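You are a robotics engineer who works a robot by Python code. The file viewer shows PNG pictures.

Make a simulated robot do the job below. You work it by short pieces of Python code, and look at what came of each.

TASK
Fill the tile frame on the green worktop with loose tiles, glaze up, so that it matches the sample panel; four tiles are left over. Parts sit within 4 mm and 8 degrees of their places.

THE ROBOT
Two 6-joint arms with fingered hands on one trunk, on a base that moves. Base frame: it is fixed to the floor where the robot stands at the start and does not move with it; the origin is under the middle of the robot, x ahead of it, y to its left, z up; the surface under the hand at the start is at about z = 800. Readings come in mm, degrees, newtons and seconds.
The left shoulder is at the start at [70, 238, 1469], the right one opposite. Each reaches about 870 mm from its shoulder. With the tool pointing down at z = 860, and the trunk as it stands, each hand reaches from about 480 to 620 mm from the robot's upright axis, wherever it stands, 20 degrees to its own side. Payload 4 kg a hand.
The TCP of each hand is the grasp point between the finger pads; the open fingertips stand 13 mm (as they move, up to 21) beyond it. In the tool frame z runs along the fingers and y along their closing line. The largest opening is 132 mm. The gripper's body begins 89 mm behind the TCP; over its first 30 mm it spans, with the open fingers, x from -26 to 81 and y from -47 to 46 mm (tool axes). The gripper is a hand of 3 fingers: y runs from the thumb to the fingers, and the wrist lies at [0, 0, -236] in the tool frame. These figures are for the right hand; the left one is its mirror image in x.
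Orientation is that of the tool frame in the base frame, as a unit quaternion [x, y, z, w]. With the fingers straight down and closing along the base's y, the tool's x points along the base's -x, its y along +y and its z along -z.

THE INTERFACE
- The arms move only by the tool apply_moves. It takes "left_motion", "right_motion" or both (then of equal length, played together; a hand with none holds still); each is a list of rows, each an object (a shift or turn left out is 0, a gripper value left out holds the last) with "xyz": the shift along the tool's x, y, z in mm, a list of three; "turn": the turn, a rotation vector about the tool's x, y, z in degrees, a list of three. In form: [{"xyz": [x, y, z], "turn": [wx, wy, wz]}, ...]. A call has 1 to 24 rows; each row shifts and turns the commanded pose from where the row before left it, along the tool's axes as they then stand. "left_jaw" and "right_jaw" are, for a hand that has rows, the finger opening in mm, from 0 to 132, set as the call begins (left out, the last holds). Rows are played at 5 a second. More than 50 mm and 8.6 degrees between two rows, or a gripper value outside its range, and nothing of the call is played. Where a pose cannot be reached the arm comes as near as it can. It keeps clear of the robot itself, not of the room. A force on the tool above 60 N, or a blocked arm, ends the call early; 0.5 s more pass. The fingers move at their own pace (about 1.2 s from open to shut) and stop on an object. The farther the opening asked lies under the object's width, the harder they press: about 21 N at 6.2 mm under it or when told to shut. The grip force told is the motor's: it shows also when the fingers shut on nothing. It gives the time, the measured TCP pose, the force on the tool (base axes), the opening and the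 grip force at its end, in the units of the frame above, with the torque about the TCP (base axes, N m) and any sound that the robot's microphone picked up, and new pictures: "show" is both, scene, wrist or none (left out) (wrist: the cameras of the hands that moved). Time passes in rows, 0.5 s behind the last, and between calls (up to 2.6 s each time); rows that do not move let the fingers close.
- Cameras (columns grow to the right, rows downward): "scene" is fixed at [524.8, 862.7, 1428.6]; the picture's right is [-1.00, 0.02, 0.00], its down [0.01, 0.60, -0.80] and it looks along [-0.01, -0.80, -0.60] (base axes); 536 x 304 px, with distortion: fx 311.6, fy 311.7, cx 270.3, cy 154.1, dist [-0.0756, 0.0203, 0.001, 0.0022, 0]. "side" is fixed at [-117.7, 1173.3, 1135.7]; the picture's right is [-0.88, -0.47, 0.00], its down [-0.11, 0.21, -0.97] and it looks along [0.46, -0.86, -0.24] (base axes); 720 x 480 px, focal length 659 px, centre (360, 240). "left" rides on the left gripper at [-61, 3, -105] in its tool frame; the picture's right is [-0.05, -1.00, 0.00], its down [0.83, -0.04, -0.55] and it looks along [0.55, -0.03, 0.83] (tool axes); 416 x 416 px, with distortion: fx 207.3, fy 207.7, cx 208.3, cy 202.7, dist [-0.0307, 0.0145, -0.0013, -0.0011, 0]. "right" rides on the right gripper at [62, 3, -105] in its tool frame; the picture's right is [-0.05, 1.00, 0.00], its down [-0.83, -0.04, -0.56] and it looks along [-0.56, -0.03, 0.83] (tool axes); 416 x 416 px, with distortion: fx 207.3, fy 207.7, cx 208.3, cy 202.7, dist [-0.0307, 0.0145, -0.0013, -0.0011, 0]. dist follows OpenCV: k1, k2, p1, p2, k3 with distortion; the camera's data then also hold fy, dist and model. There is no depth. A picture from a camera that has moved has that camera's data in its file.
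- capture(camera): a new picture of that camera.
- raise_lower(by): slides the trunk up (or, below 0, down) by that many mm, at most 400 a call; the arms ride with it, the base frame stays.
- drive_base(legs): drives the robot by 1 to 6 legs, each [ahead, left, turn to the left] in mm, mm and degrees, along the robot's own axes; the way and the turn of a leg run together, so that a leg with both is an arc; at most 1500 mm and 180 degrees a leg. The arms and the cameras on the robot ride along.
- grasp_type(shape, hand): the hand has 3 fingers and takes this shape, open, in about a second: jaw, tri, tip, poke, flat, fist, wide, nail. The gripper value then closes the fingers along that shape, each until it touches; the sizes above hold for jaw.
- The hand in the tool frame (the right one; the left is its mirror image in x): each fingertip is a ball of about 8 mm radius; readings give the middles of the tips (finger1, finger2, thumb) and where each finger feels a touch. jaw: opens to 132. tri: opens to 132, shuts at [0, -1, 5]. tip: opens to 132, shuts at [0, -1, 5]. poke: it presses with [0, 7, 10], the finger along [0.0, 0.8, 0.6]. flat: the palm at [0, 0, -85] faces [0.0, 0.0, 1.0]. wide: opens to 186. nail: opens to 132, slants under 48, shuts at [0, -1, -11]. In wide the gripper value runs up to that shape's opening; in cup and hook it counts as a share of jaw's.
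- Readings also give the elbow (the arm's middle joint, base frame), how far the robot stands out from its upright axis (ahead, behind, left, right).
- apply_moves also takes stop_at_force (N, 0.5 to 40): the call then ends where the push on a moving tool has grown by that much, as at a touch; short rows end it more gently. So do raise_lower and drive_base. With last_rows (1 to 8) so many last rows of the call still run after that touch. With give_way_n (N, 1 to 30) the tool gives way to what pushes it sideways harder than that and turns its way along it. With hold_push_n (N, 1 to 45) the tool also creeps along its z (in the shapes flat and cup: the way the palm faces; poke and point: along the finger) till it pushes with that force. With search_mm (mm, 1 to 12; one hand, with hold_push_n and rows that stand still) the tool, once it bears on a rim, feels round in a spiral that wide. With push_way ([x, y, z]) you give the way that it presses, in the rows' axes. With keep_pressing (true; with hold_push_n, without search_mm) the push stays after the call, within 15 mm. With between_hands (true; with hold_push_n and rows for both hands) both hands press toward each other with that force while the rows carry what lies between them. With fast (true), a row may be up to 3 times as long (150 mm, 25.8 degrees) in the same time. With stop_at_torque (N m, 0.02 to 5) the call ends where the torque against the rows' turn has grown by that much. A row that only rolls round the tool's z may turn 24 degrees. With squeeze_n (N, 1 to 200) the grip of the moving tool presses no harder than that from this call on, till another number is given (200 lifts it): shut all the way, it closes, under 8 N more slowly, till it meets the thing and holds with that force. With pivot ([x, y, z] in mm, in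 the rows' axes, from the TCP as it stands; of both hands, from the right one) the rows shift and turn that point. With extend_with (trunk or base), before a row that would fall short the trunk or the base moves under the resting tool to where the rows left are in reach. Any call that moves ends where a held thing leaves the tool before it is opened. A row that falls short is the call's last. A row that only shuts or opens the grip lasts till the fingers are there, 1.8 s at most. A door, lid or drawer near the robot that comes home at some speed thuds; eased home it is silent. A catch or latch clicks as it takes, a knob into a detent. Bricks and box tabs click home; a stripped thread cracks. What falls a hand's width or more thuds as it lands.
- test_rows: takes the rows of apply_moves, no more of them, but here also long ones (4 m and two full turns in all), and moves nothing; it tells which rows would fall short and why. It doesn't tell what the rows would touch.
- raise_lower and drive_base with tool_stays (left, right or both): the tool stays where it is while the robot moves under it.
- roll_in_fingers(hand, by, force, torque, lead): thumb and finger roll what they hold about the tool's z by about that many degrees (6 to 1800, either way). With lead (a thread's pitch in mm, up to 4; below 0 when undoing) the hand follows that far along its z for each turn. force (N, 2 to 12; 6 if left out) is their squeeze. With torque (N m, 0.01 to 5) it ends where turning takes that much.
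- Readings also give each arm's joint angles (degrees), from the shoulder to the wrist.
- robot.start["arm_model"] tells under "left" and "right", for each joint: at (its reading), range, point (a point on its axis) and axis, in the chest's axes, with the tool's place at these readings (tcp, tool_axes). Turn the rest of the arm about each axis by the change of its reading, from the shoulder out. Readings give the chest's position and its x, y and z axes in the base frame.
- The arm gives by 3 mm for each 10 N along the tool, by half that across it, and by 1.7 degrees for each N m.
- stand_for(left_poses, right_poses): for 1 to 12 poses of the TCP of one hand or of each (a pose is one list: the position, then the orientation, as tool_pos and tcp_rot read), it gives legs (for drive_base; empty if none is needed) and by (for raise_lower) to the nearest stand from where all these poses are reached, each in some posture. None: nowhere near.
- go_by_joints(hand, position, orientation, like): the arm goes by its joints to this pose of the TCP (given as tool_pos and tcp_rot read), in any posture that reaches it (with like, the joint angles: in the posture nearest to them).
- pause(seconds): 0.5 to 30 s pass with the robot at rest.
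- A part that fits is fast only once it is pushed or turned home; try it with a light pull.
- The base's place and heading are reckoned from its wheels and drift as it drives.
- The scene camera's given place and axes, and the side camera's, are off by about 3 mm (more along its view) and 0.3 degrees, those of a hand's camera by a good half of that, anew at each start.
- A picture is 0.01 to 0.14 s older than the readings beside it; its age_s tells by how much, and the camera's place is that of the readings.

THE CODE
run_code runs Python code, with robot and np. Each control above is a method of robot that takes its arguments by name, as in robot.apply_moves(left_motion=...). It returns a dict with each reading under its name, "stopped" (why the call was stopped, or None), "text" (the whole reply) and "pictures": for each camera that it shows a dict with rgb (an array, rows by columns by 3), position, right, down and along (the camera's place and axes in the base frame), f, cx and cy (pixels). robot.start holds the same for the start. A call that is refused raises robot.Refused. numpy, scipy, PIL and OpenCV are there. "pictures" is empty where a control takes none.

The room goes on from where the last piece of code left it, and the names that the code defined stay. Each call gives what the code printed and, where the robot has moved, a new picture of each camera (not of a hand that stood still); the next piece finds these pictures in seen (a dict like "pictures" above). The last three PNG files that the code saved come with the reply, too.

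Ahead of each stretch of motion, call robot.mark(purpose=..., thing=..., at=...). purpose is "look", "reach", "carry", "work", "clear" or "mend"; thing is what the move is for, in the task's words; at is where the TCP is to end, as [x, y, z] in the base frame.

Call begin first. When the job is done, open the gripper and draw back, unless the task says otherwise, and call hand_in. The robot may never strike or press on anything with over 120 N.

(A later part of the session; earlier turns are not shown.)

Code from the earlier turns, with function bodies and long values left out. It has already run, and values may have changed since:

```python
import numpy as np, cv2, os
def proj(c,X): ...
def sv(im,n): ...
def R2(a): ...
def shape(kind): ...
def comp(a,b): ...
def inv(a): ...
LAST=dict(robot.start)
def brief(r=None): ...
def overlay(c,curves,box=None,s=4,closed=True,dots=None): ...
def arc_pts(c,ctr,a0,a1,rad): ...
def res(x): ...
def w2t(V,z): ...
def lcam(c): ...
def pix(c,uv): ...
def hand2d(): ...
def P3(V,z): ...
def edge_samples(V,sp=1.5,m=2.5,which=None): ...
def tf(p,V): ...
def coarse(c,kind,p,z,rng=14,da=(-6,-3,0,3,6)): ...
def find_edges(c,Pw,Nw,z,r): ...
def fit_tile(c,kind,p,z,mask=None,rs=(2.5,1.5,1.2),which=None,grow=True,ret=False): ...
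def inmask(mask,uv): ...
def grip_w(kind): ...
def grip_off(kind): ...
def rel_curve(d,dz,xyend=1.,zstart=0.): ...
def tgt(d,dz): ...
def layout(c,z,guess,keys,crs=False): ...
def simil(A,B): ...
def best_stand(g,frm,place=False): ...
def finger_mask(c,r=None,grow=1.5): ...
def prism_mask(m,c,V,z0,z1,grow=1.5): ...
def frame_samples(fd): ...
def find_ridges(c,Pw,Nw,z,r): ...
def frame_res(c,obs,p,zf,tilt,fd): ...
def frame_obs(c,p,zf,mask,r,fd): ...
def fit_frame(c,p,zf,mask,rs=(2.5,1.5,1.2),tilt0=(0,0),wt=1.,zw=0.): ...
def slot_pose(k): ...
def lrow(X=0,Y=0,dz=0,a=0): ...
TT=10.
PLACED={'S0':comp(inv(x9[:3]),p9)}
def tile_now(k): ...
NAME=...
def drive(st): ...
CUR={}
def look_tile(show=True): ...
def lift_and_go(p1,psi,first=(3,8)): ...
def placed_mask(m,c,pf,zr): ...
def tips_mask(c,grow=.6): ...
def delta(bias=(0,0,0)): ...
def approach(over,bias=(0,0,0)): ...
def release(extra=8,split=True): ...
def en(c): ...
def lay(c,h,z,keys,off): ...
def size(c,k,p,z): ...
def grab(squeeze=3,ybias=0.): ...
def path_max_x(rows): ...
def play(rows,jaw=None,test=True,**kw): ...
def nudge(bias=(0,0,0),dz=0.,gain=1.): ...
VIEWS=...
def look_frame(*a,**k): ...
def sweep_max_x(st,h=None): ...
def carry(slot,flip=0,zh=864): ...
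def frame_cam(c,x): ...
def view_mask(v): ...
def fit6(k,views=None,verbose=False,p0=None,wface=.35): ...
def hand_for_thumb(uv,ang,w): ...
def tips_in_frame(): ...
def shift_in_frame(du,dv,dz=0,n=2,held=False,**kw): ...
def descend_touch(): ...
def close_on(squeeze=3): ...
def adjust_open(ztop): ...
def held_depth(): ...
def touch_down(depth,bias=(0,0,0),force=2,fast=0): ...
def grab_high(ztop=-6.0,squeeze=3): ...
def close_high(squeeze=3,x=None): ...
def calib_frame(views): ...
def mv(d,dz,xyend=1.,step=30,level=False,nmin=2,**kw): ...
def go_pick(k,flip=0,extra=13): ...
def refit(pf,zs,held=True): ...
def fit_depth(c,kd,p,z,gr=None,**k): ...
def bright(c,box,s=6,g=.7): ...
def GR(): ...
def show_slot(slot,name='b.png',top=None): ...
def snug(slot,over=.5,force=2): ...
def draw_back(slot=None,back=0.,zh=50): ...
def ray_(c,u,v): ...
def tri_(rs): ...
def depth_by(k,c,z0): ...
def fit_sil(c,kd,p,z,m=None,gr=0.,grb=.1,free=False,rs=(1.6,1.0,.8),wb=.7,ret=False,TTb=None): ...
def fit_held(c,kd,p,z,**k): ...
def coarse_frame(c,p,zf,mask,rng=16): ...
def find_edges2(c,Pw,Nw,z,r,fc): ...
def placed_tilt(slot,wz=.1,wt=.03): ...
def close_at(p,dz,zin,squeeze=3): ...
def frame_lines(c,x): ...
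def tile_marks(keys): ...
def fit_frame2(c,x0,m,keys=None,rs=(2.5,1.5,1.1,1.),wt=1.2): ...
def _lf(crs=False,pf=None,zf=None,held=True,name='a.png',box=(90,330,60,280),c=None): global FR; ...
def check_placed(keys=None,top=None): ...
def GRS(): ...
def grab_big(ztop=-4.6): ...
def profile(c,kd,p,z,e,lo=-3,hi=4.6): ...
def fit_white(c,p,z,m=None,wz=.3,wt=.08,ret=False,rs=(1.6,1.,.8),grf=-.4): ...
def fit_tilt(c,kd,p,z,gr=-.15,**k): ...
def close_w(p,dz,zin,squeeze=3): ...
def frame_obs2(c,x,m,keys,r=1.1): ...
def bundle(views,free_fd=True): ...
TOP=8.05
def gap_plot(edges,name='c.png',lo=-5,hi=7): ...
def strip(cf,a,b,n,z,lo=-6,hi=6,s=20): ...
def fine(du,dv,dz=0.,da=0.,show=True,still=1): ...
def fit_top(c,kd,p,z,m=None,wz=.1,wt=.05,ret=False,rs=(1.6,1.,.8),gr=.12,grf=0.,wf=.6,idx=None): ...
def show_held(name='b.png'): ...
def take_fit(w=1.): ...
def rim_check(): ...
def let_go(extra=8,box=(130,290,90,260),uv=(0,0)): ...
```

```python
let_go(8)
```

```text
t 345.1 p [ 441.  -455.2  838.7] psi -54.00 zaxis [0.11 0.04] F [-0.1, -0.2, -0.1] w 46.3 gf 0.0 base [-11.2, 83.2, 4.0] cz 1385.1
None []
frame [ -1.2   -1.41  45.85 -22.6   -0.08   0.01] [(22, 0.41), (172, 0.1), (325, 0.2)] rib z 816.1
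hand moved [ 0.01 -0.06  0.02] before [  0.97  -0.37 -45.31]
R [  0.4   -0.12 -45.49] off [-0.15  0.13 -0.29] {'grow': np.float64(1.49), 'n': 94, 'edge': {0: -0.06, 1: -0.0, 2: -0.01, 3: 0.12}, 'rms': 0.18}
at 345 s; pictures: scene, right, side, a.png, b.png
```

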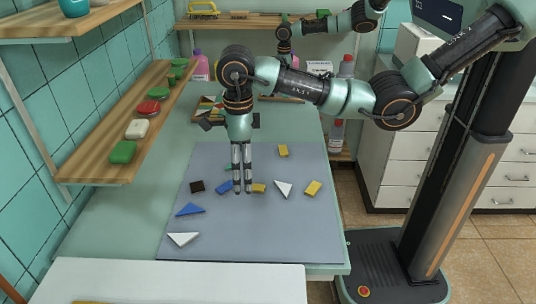

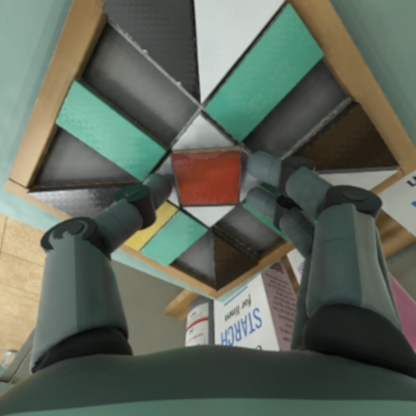

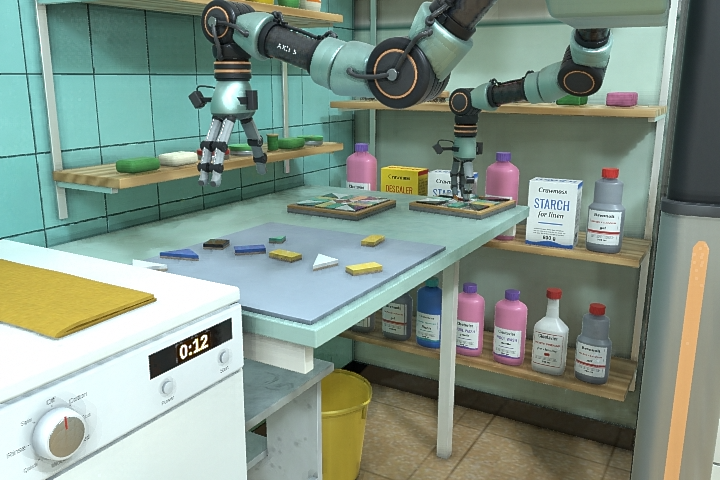

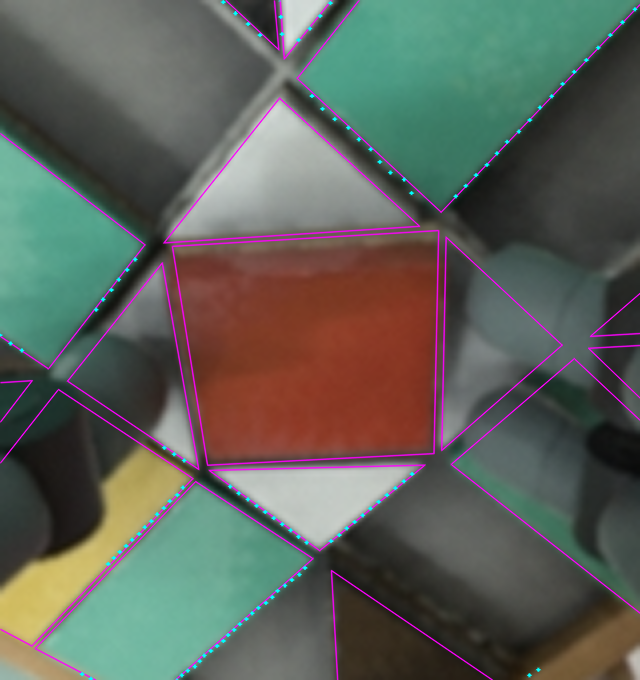

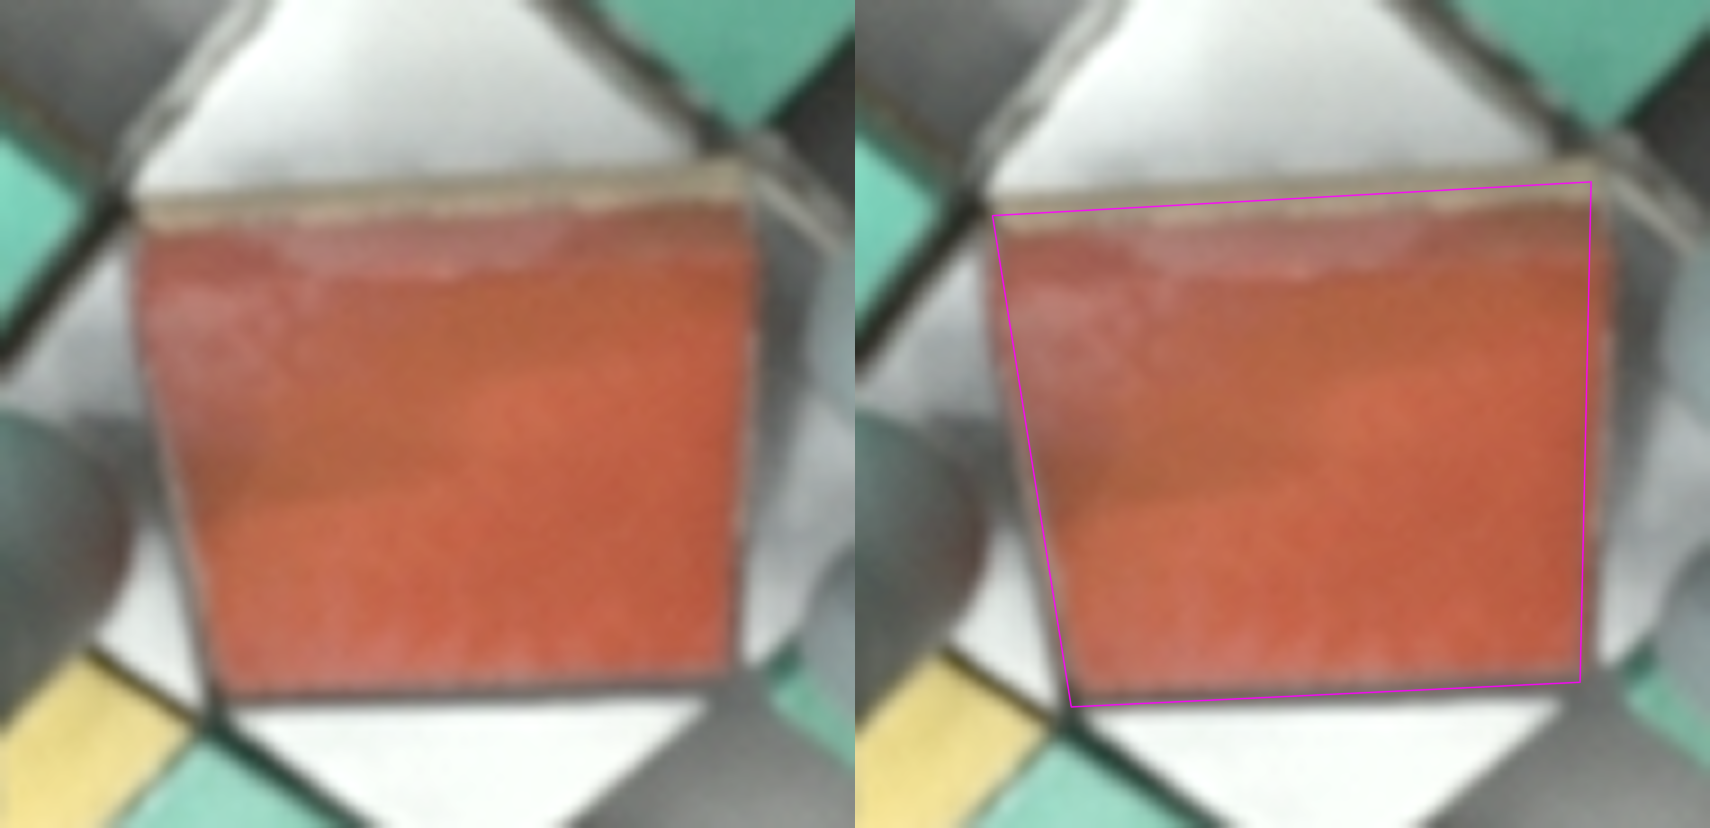

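```python
c=CUR['c']; x=CUR['x']; cf=frame_cam(c,x)
def tile3d(q,kd='sq'):
    from scipy.spatial.transform import Rotation as Ro
    V=shape(kd); Rm=Ro.from_euler('xyz',[q[4],q[5],q[3]],degrees=True).as_matrix()
    return np.c_[V,np.zeros(len(V))]@Rm.T+q[:3], np.c_[V,-TT*np.ones(len(V))]@Rm.T+q[:3]
ims=[]
for th,yy in ((14,-1.0),(12,-0.6)):
    q=np.r_[R2(-45)@[0.6,yy],TOP+20*np.sin(np.radians(th))-0.3,-45.3,th,0]
    T_,B_=tile3d(q); print(th,(B_[:,:2]@R2(-45)).round(1).tolist(),B_[:,2].round(1),(T_[:,:2]@R2(-45)).round(1).tolist(),T_[:,2].round(1))
    ims.append(overlay(cf,[proj(cf,T_),proj(cf,B_)],(160,255,135,220),8))
sv(np.hstack(ims),'c.png')
print(tips_in_frame())
```

```text
14 [[-19.5, -17.9], [20.5, -18.1], [20.7, 20.7], [-19.3, 20.9]] [-2.  -2.   7.7  7.7] [[-19.5, -20.3], [20.5, -20.5], [20.7, 18.3], [-19.3, 18.5]] [ 7.8  7.8 17.4 17.4]
12 [[-19.5, -18.0], [20.5, -18.2], [20.7, 20.9], [-19.3, 21.1]] [-2.  -2.   6.3  6.3] [[-19.5, -20.1], [20.5, -20.3], [20.7, 18.9], [-19.3, 19.1]] [ 7.8  7.8 16.1 16.1]
[array([ 32.7, -13.7,  17.8]), array([ 13.9, -30.5,  16.4]), array([-20.3,  23.4,  18.4])]
at 345 s; pictures: c.png
```

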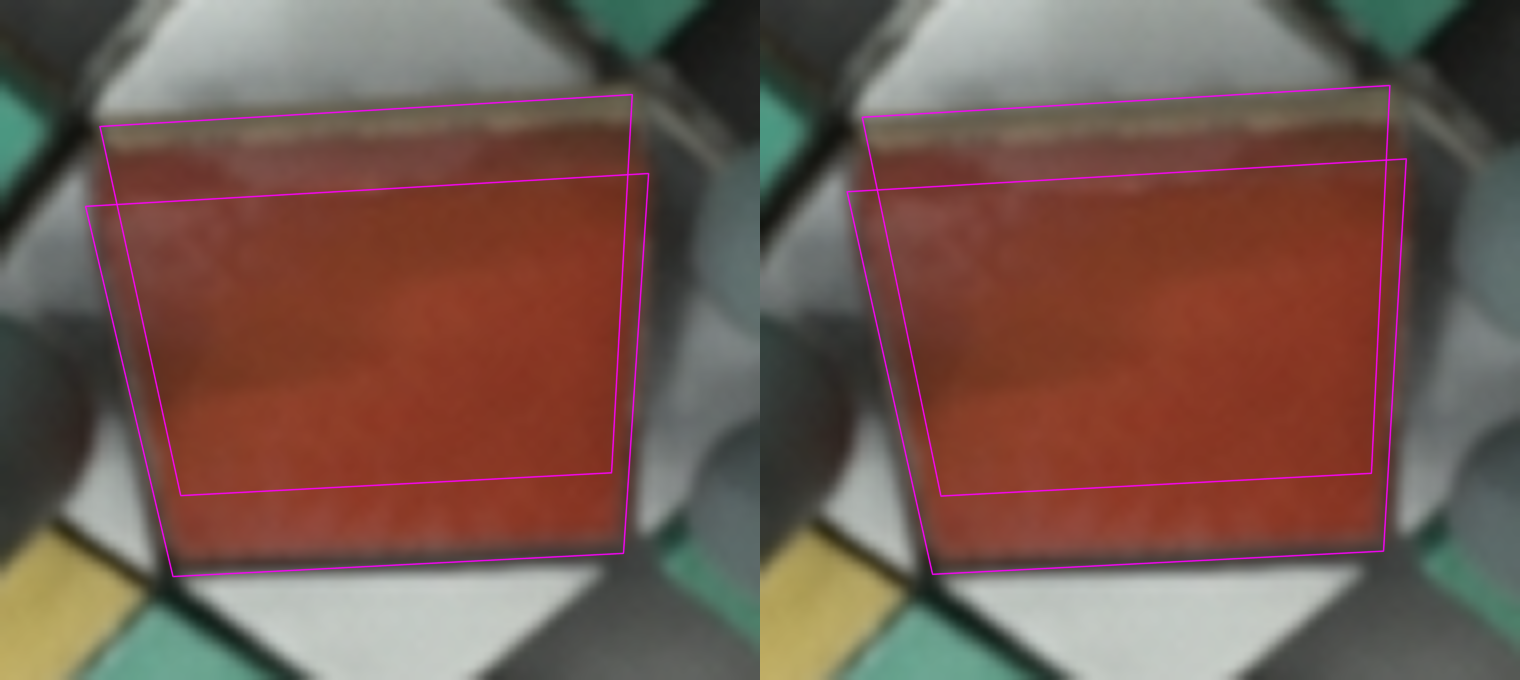

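```python
PLACED.pop('R',None)
x=CUR['x']; th=np.array(tips_in_frame()[2]); thXY=th[:2]@R2(-45); print(thXY)
def hand_step(dX,dY): return R2(x[2])@(R2(-45)@np.array([dX,dY],float))
way=np.array([[thXY[0],thXY[1],0],[-30,8,7],[-21,19,11.5],[-9,29,11],[-1,33,6],[0,32.5,2.0]])
rows=[lrow(*hand_step(*(b-a)[:2]),(b-a)[2]) for a,b in zip(way[:-1],way[1:])]+[lrow()]
d=np.r_[hand_step(*(way[-1]-way[0])[:2]),0]
robot.mark(purpose='mend',thing=NAME['r'],at=tgt(d,2))
play(rows); brief(); print(LAST.get('right_touch'))
look_frame(pf=comp(inv(d),x[:3]),zf=x[3]-2,held=False,box=(110,290,110,290)); print([np.r_[t[:2]@R2(-45),t[2]].round(1) for t in tips_in_frame()])
```

```text
[-30.90056634   2.19203102]
t 346.6 p [ 481.4 -461.5  841. ] psi -54.00 zaxis [0.11 0.04] F [-0.1, -0.8, 0.4] w 46.7 gf 0.0 base [-11.3, 83.2, 4.0] cz 1385.1
None
frame [-30.56 -31.36  45.73 -25.07  -0.2   -0.01] [(41, 0.11), (167, 0.1), (369, 0.19)] rib z 815.9
[array([62.6, 43.1, 20.3]), array([61.2, 17.9, 18.9]), array([-1.1, 31.7, 20.9])]
at 347 s; pictures: scene, right, side, a.png
```

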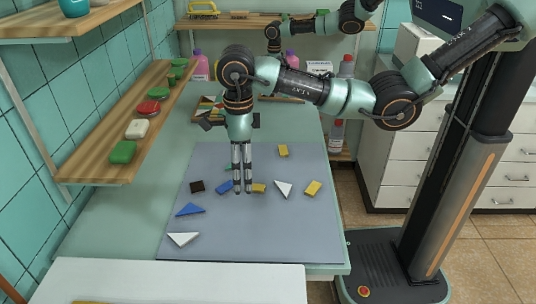

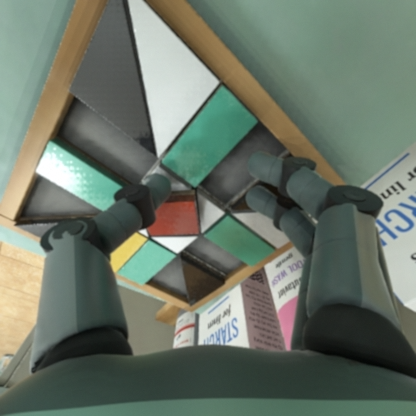

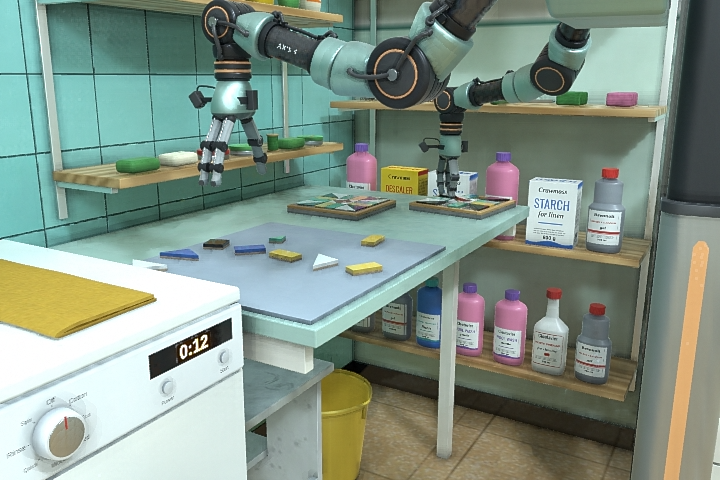

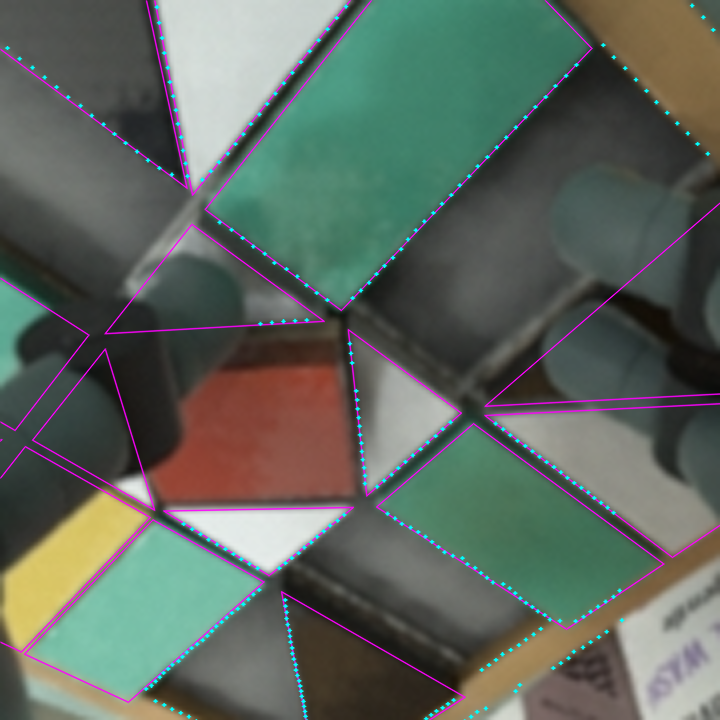

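```python
uv=R2(-45)@np.array([0,-5.3])
robot.mark(purpose='mend',thing=NAME['r'],at=tgt(np.r_[R2(CUR['x'][2])@uv,0],-.8))
shift_in_frame(uv[0],uv[1],-0.8,n=5,stop_at_force=5); print(LAST['stopped'],LAST.get('right_touch')); print([np.r_[t[:2]@R2(-45),t[2]].round(1) for t in tips_in_frame()])
```

```text
t 347.9 p [ 477.8 -463.5  839.7] psi -54.00 zaxis [0.11 0.04] F [0.5, 0.2, 0.8] w 46.7 gf 0.0 base [-11.2, 83.2, 4.0] cz 1385.1
frame [-30.05 -25.58  45.72 -23.87  -0.22   0.  ] [(61, 0.18), (167, 0.19), (364, 0.18)] rib z 815.8
[array([ 70.2, -17.4,  19.1]), array([ 51.4, -34.3,  17.7]), array([17.1, 19.5, 19.7])]
None None
[array([61.9, 37.3, 19.1]), array([60.6, 12.1, 17.7]), array([-1.7, 25.9, 19.7])]
at 348 s; pictures: scene, right, side, a.png
```

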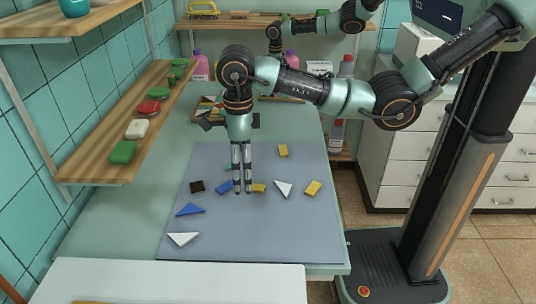

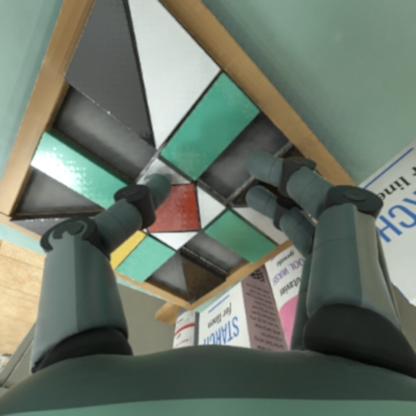

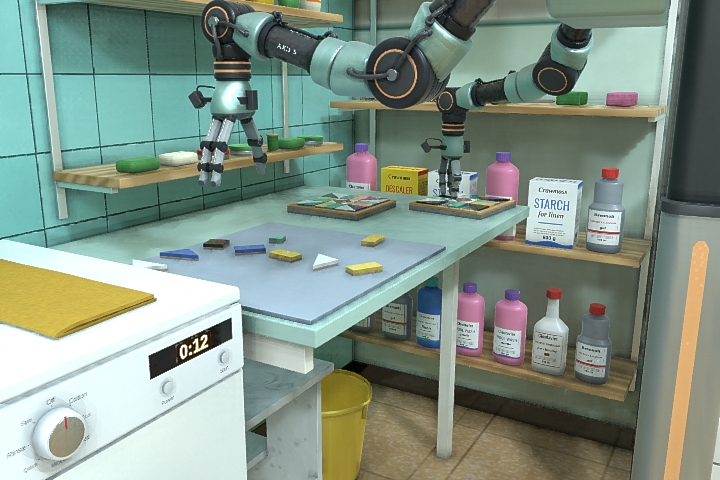

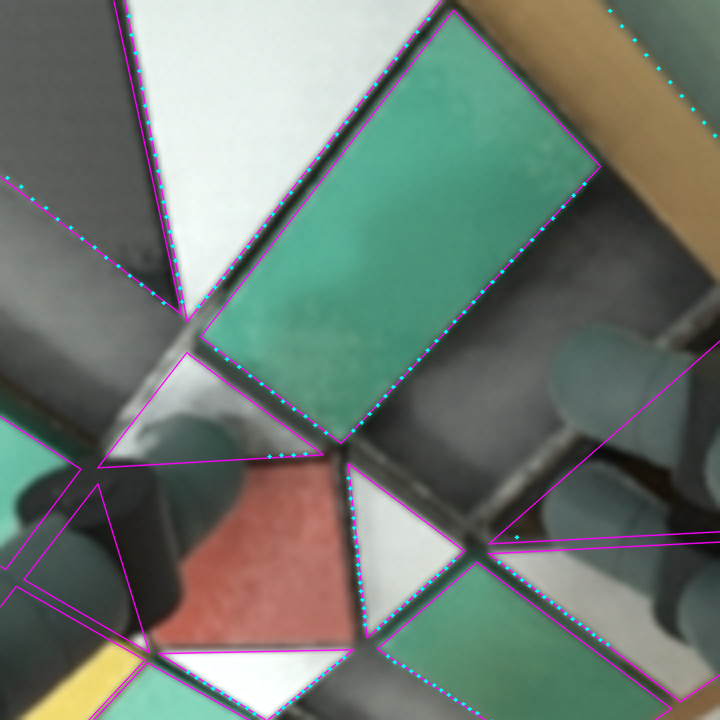

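```python
PLACED['R']=np.array([0.3,-0.2,-45.3]); n0=len(VIEWS)
draw_back('R'); fit6('W0')
```

```text
t 349.7 p [ 467.7 -472.7  866.7] psi -54.00 zaxis [0.11 0.04] F [0.4, -0.2, -0.2] w 46.7 gf 0.1 base [-11.2, 83.2, 4.0] cz 1385.1
frame [-31.46 -13.46  45.81 -50.42  -0.1    0.01] [(29, 0.2), (205, 0.1), (343, 0.19)] rib z 816.3
R [  0.29  -0.35 -44.85] off [-0.26 -0.1   0.35] {'grow': np.float64(1.36), 'n': 70, 'edge': {0: -0.11, 1: 0.04, 2: 0.01, 3: 0.1}, 'rms': 0.09}
R pose [ -0.11  -0.27 -45.23] dz -1.1 tilt [ 2.6 -0.6] grow 1.73 corners [(-28, 0, -2.4), (0, -29, -0.8), (28, 0, 0.2), (0, 28, -1.4)] views 2
W0 pose [ 69.73  49.95 -45.91] dz -0.3 tilt [-0.8  0.4] grow 0.05 corners [(32, 32, 0.1), (88, 31, -0.7), (89, 87, -0.3)] views 11
at 350 s; pictures: scene, right, side, a.png, b.png
```

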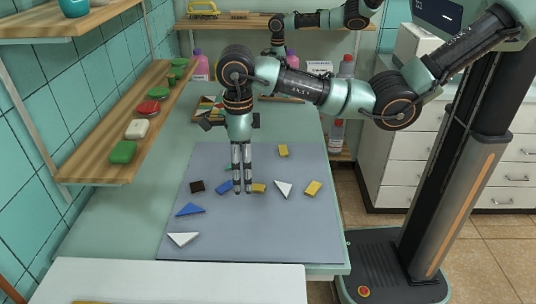

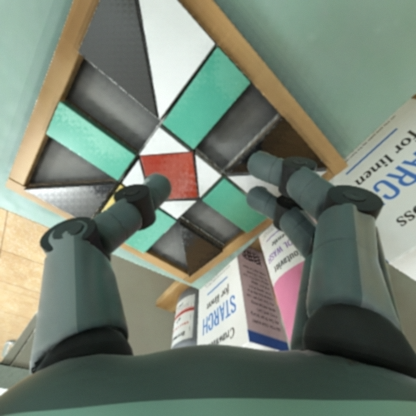

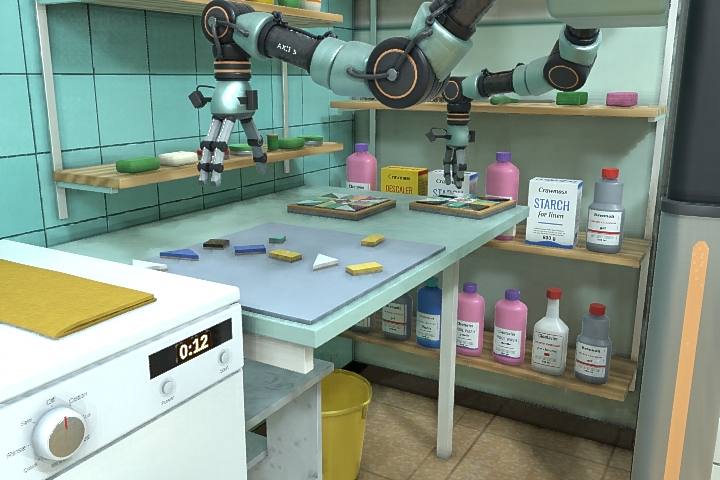

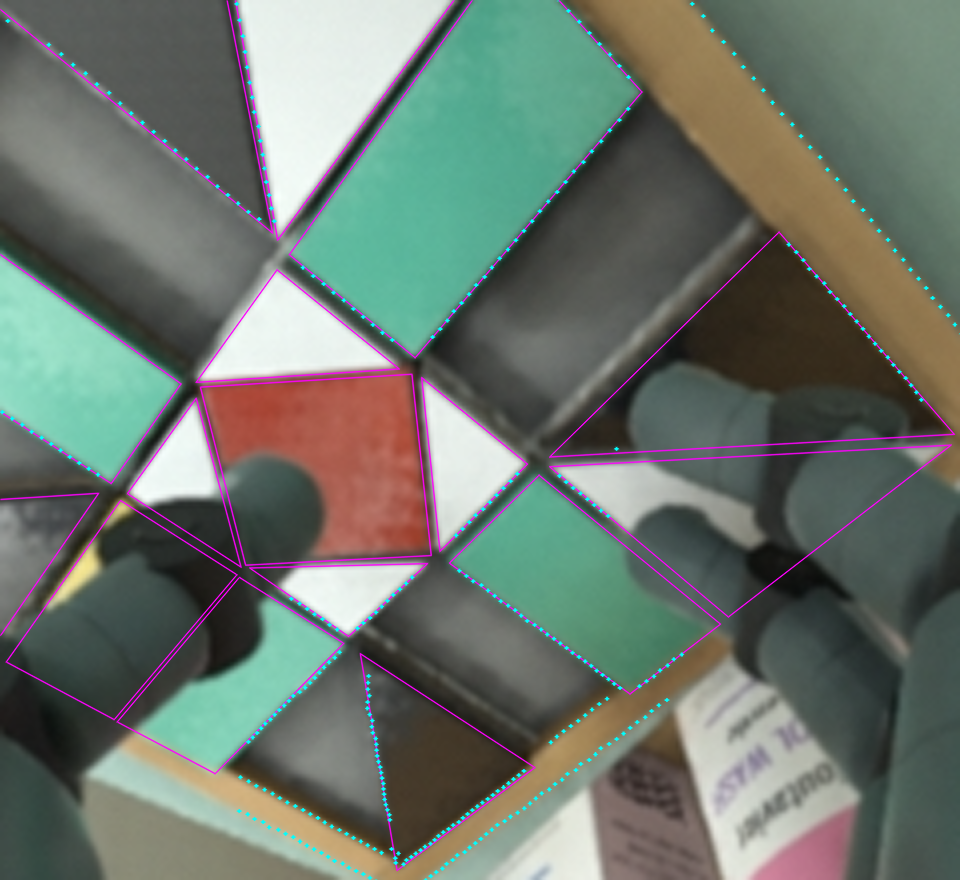

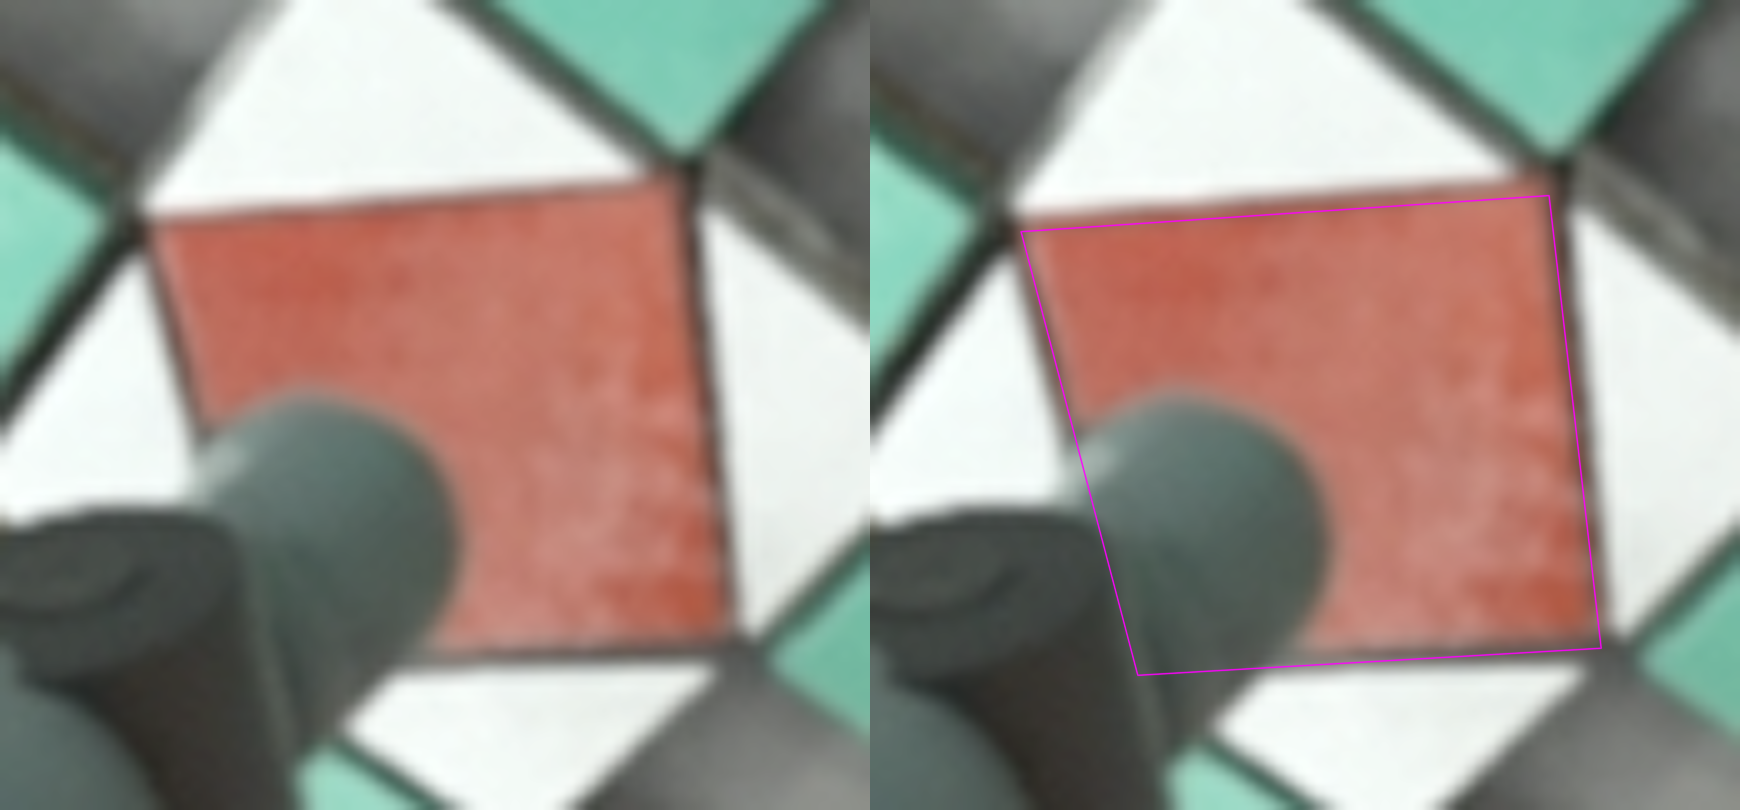

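```python
PLACED['R']=np.array([0.85,0.35,-45.0])
go_pick('y3',0)
```

```text
stand [ -7.8 200.   36. ] grip [381.4 206.3 -32.6]
t 355.3 p [376.6 195.3 862.6] psi -32.77 zaxis [0.1  0.05] F [0.3, -0.5, 0.3] w 42.1 gf 0.0 base [-10.0, 203.0, 36.4] cz 1384.6
hover miss [ 1.6 -0.9 -0.4]
tile [-0.76  6.84  0.28] expected [-1.9 11.8  0.1] {'grow': np.float64(0.42), 'n': 102, 'edge': {0: 0.51, 1: -0.09, 2: 0.2, 3: -0.09}, 'rms': 0.1}
at 355 s; pictures: scene, right, left, side, a.png
```

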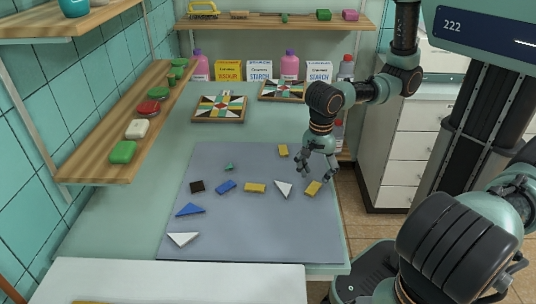

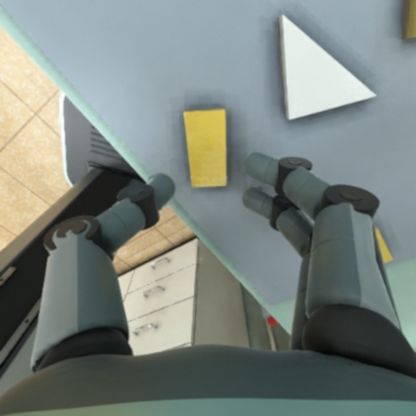

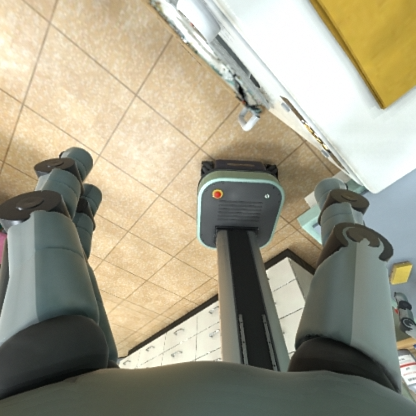

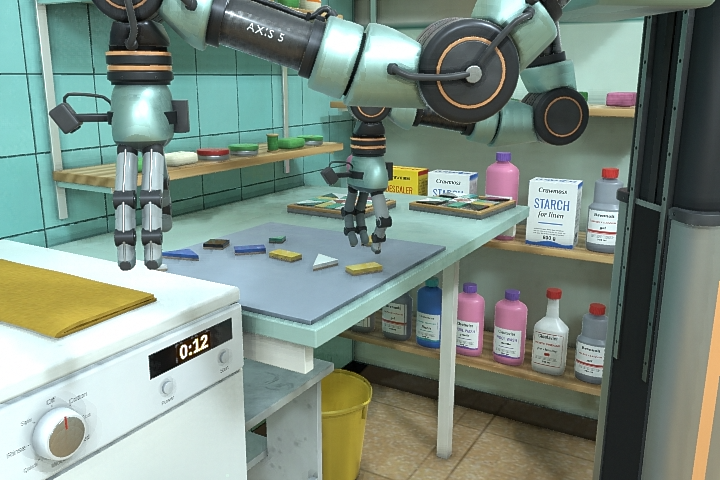

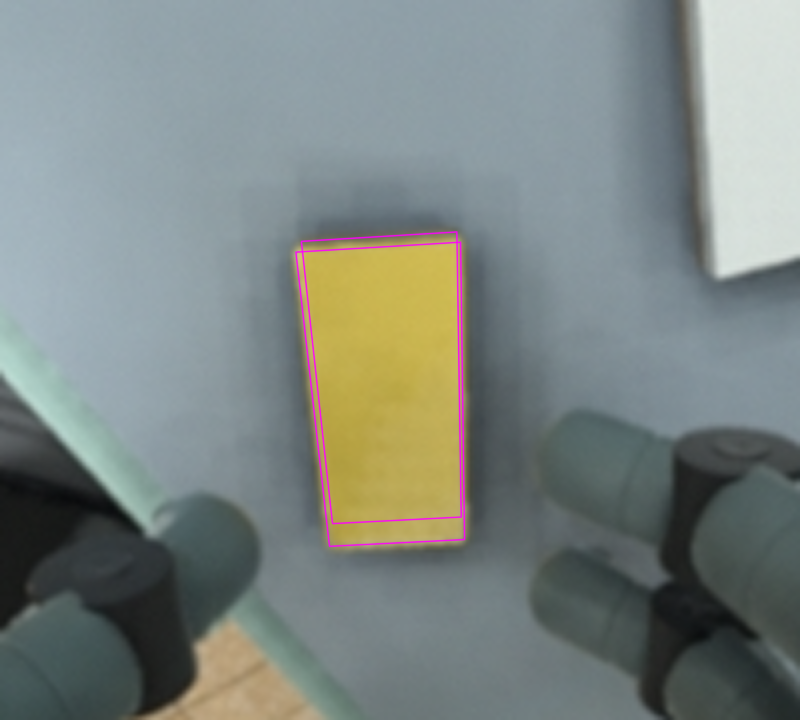

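```python
grab_high(-4.3); print(LAST.get('right_touch'),LAST['right_fingertips'])
print(fit_top(CUR['c_open'],'rect',CUR['x_open'],CUR['x_open'][3],m=finger_mask(CUR['c_open'],grow=.5),wz=.02,wt=.5,gr=.3))
```

```text
hover depth -40.3 -43.3
t 356.7 p [378.8 200.9 824.9] psi -32.26 zaxis [0. 0.] F [1.0, 0.9, 0.1] w 42.1 gf 0.0 base [-10.0, 203.0, 36.4] cz 1384.6
open [ 0.93  1.87 -0.22 -4.3 ] {0: (24, 0.1), 1: (53, -0.1), 2: (24, 0.09), 3: (53, -0.1)}
None [[12.2, 28.2, 5.5], [-12.6, 29.4, 5.3], [0.1, -30.9, 3.6]]
(array([ 0.89,  1.26, -0.15, -6.08,  0.12, -1.67]), {0: (30, 0.04, 0.12), 1: (66, -0.0, 0.08), 2: (30, 0.09, 0.11), 3: (66, -0.01, 0.09)})
at 357 s; pictures: scene, right, side, c.png
```

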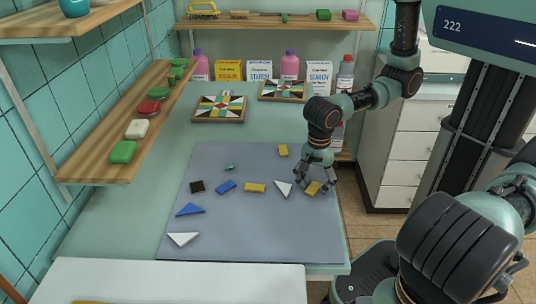

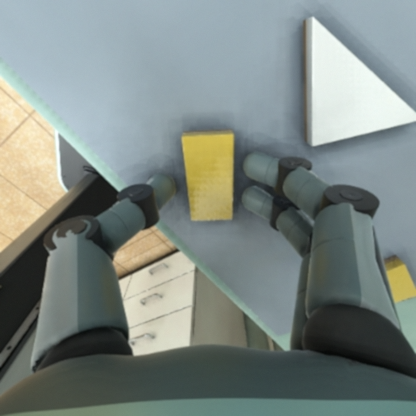

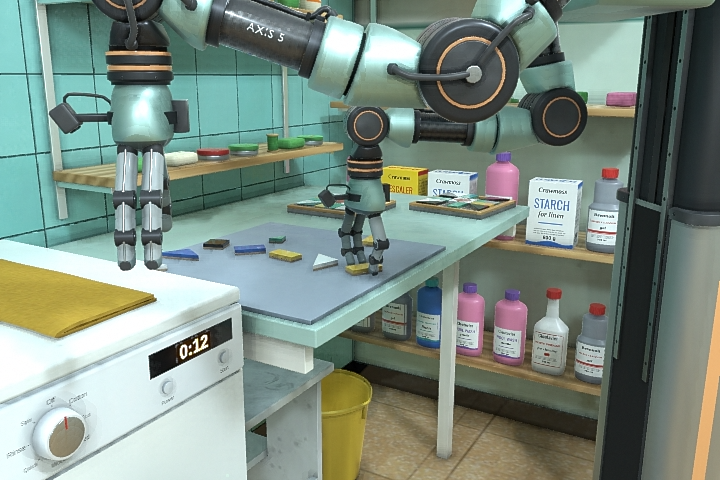

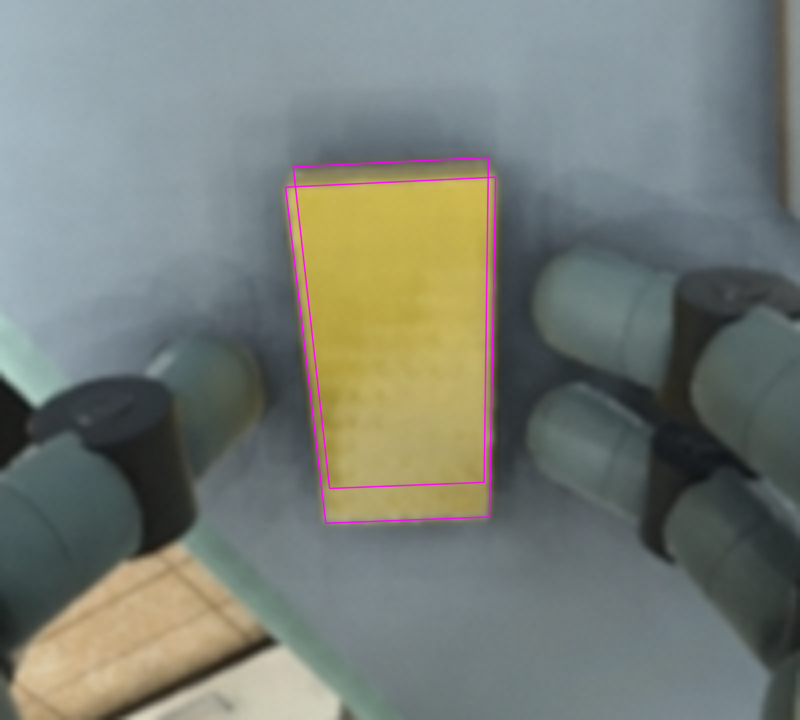

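```python
CUR['ztop']=-4.2; close_high(x=np.array([0.9,1.4,-0.2,-5.5]))
print(fit_top(CUR['c_shut'],'rect',CUR['inh'],CUR['zin'],wz=.02,wt=.5,gr=.25))
```

```text
t 358.0 p [380.6 201.7 823.9] psi -32.26 zaxis [-0.06  0.1 ] F [-0.1, 0.6, 0.2] w 26.7 gf 2.5 base [-10.0, 203.0, 36.4] cz 1384.6
[[12.0, 19.7, 5.1], [-12.6, 20.0, 4.9], [0.0, -23.1, 3.8]] [[11.9, 13.3, 4.8], [-10.5, 13.3, 5.1], [0.5, -15.1, 4.5]] [0.26, 0.02, 0.08]
shut [-1.11  0.75 -0.2  -3.02] {0: (24, 0.1), 1: (27, -0.09), 2: (24, 0.09), 3: (39, -0.01)}
(array([-1.15,  0.31, -0.07, -4.26, -0.05, -1.12]), {0: (30, 0.06, 0.19), 1: (33, -0.02, 0.12), 2: (30, 0.01, 0.15), 3: (49, 0.0, 0.09)})
at 358 s; pictures: scene, right, side, b.png
```

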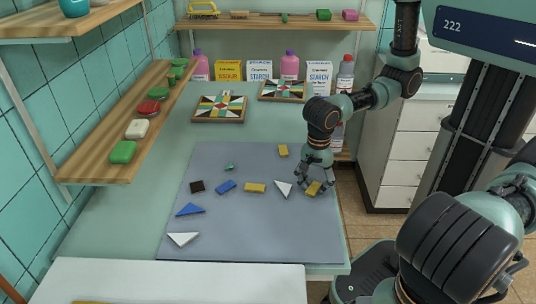

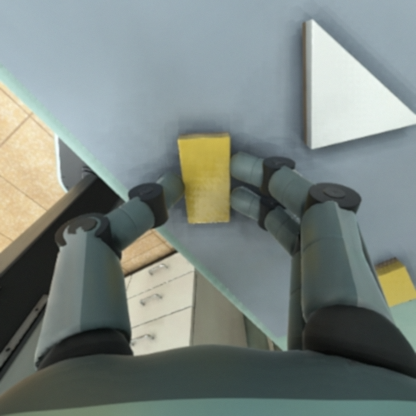

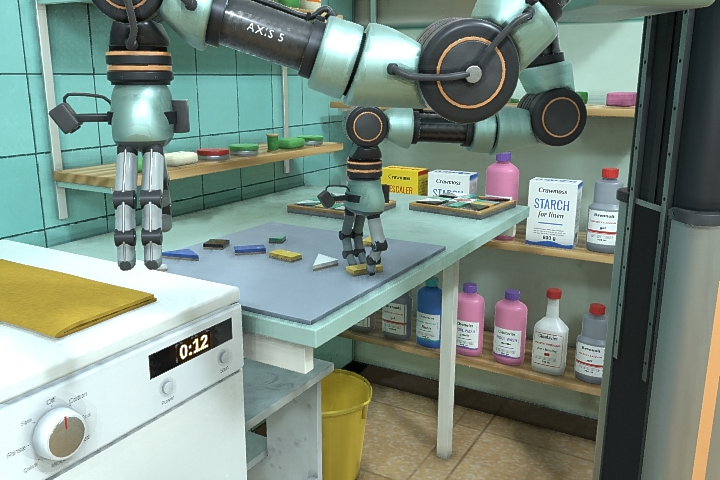

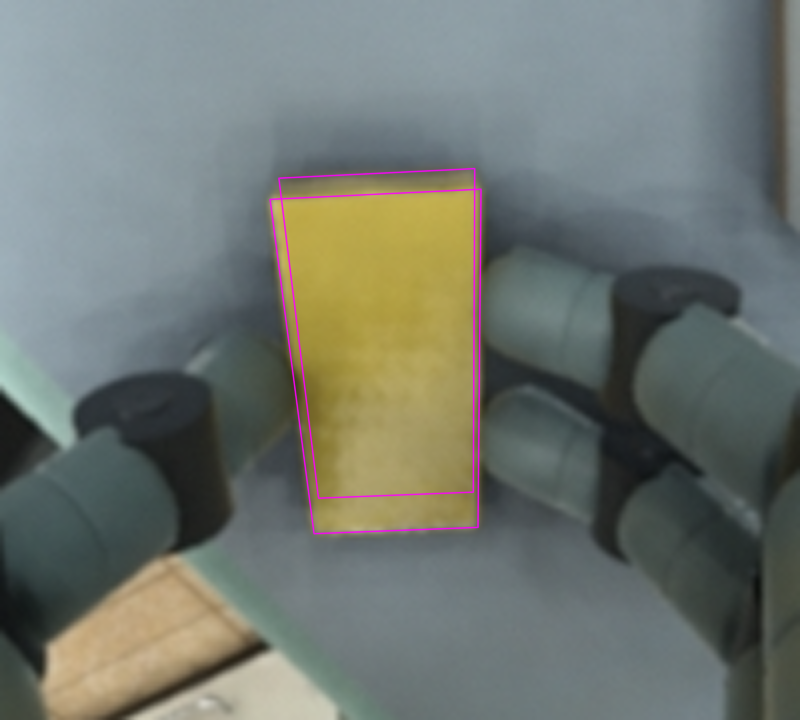

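```python
CUR['inh']=np.array([-1.15,0.35,-0.1]); CUR['zin']=-4.2
carry('Y1',180)
for nm in ('c_air','c'):
    for wz,wt in ((.02,.5),(1,1)):
        print(nm,wz,fit_top(CUR[nm],'rect',CUR['inh'],-4.4,wz=wz,wt=wt,gr=.25))
```

```text
stand [-8.4 80.   8. ] goal [ 461.8 -398.    -8.1] arm first True
t 361.6 p [632.6  -7.5 863.4] psi 19.95 zaxis [0.07 0.09] F [0.1, 0.1, -0.5] w 26.2 gf 3.4 base [-10.0, 203.0, 36.4] cz 1384.3
[[11.9, 13.3, 5.2], [-11.5, 12.9, 4.2], [0.5, -14.9, 3.9]]
t 364.1 p [ 464.3 -404.7  861.1] psi -7.54 zaxis [0. 0.] F [0.0, 0.2, -0.8] w 26.2 gf 2.9 base [-7.4, 77.5, 8.8] cz 1385.4
coarse shift [1. 5. 0.]
frame [-18.32 -49.08  -0.62 -45.93  -0.13   0.11] [(5, 0.09), (43, 0.1), (112, 0.2), (216, 0.12)] rib z 815.2
held [-0.44 -0.17 -1.46] {'grow': np.float64(0.2), 'n': 69, 'edge': {0: 0.01, 1: -0.0, 2: -0.04, 3: -0.01}, 'rms': 0.1} was [-1.15  0.35 -0.1 ] | off goal [  2.68 -10.61   0.52] bottom over ribs 31.7
held [-0.4   0.08 -1.55 -3.91 -1.92  0.32] {0: (27, 0.0, 0.24), 1: (32, 0.11, 0.14), 2: (25, 0.02, 0.12), 3: (46, 0.1, 0.12)} -> foot [-0.74  0.14 -1.55]
foot off goal [  3.1  -10.82  -0.93]
c_air 0.02 (array([-0.44, -0.46, -0.66, -6.02, -0.17, -0.72]), {0: (30, 0.0, 0.16), 1: (31, -0.1, 0.18), 2: (30, 0.05, 0.14), 3: (46, 0.01, 0.1)})
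c_air 1 (array([-0.33,  0.01, -0.74, -5.01, -0.05,  0.  ]), {0: (30, 0.0, 0.16), 1: (30, -0.28, 0.16), 2: (30, 0.0, 0.13), 3: (46, -0.09, 0.09)})
c 0.02 (array([-0.44, -0.16, -1.5 , -4.49, -0.54, -0.15]), {0: (27, 0.0, 0.3), 1: (31, -0.0, 0.13), 2: (26, 0.02, 0.11), 3: (45, -0.0, 0.12)})
c 1 (array([-0.44, -0.13, -1.49, -4.38, -0.15, -0.11]), {0: (27, -0.01, 0.33), 1: (31, 0.0, 0.14), 2: (26, 0.01, 0.12), 3: (45, 0.0, 0.12)})
at 364 s; pictures: scene, right, left, side, a.png, b.png
```

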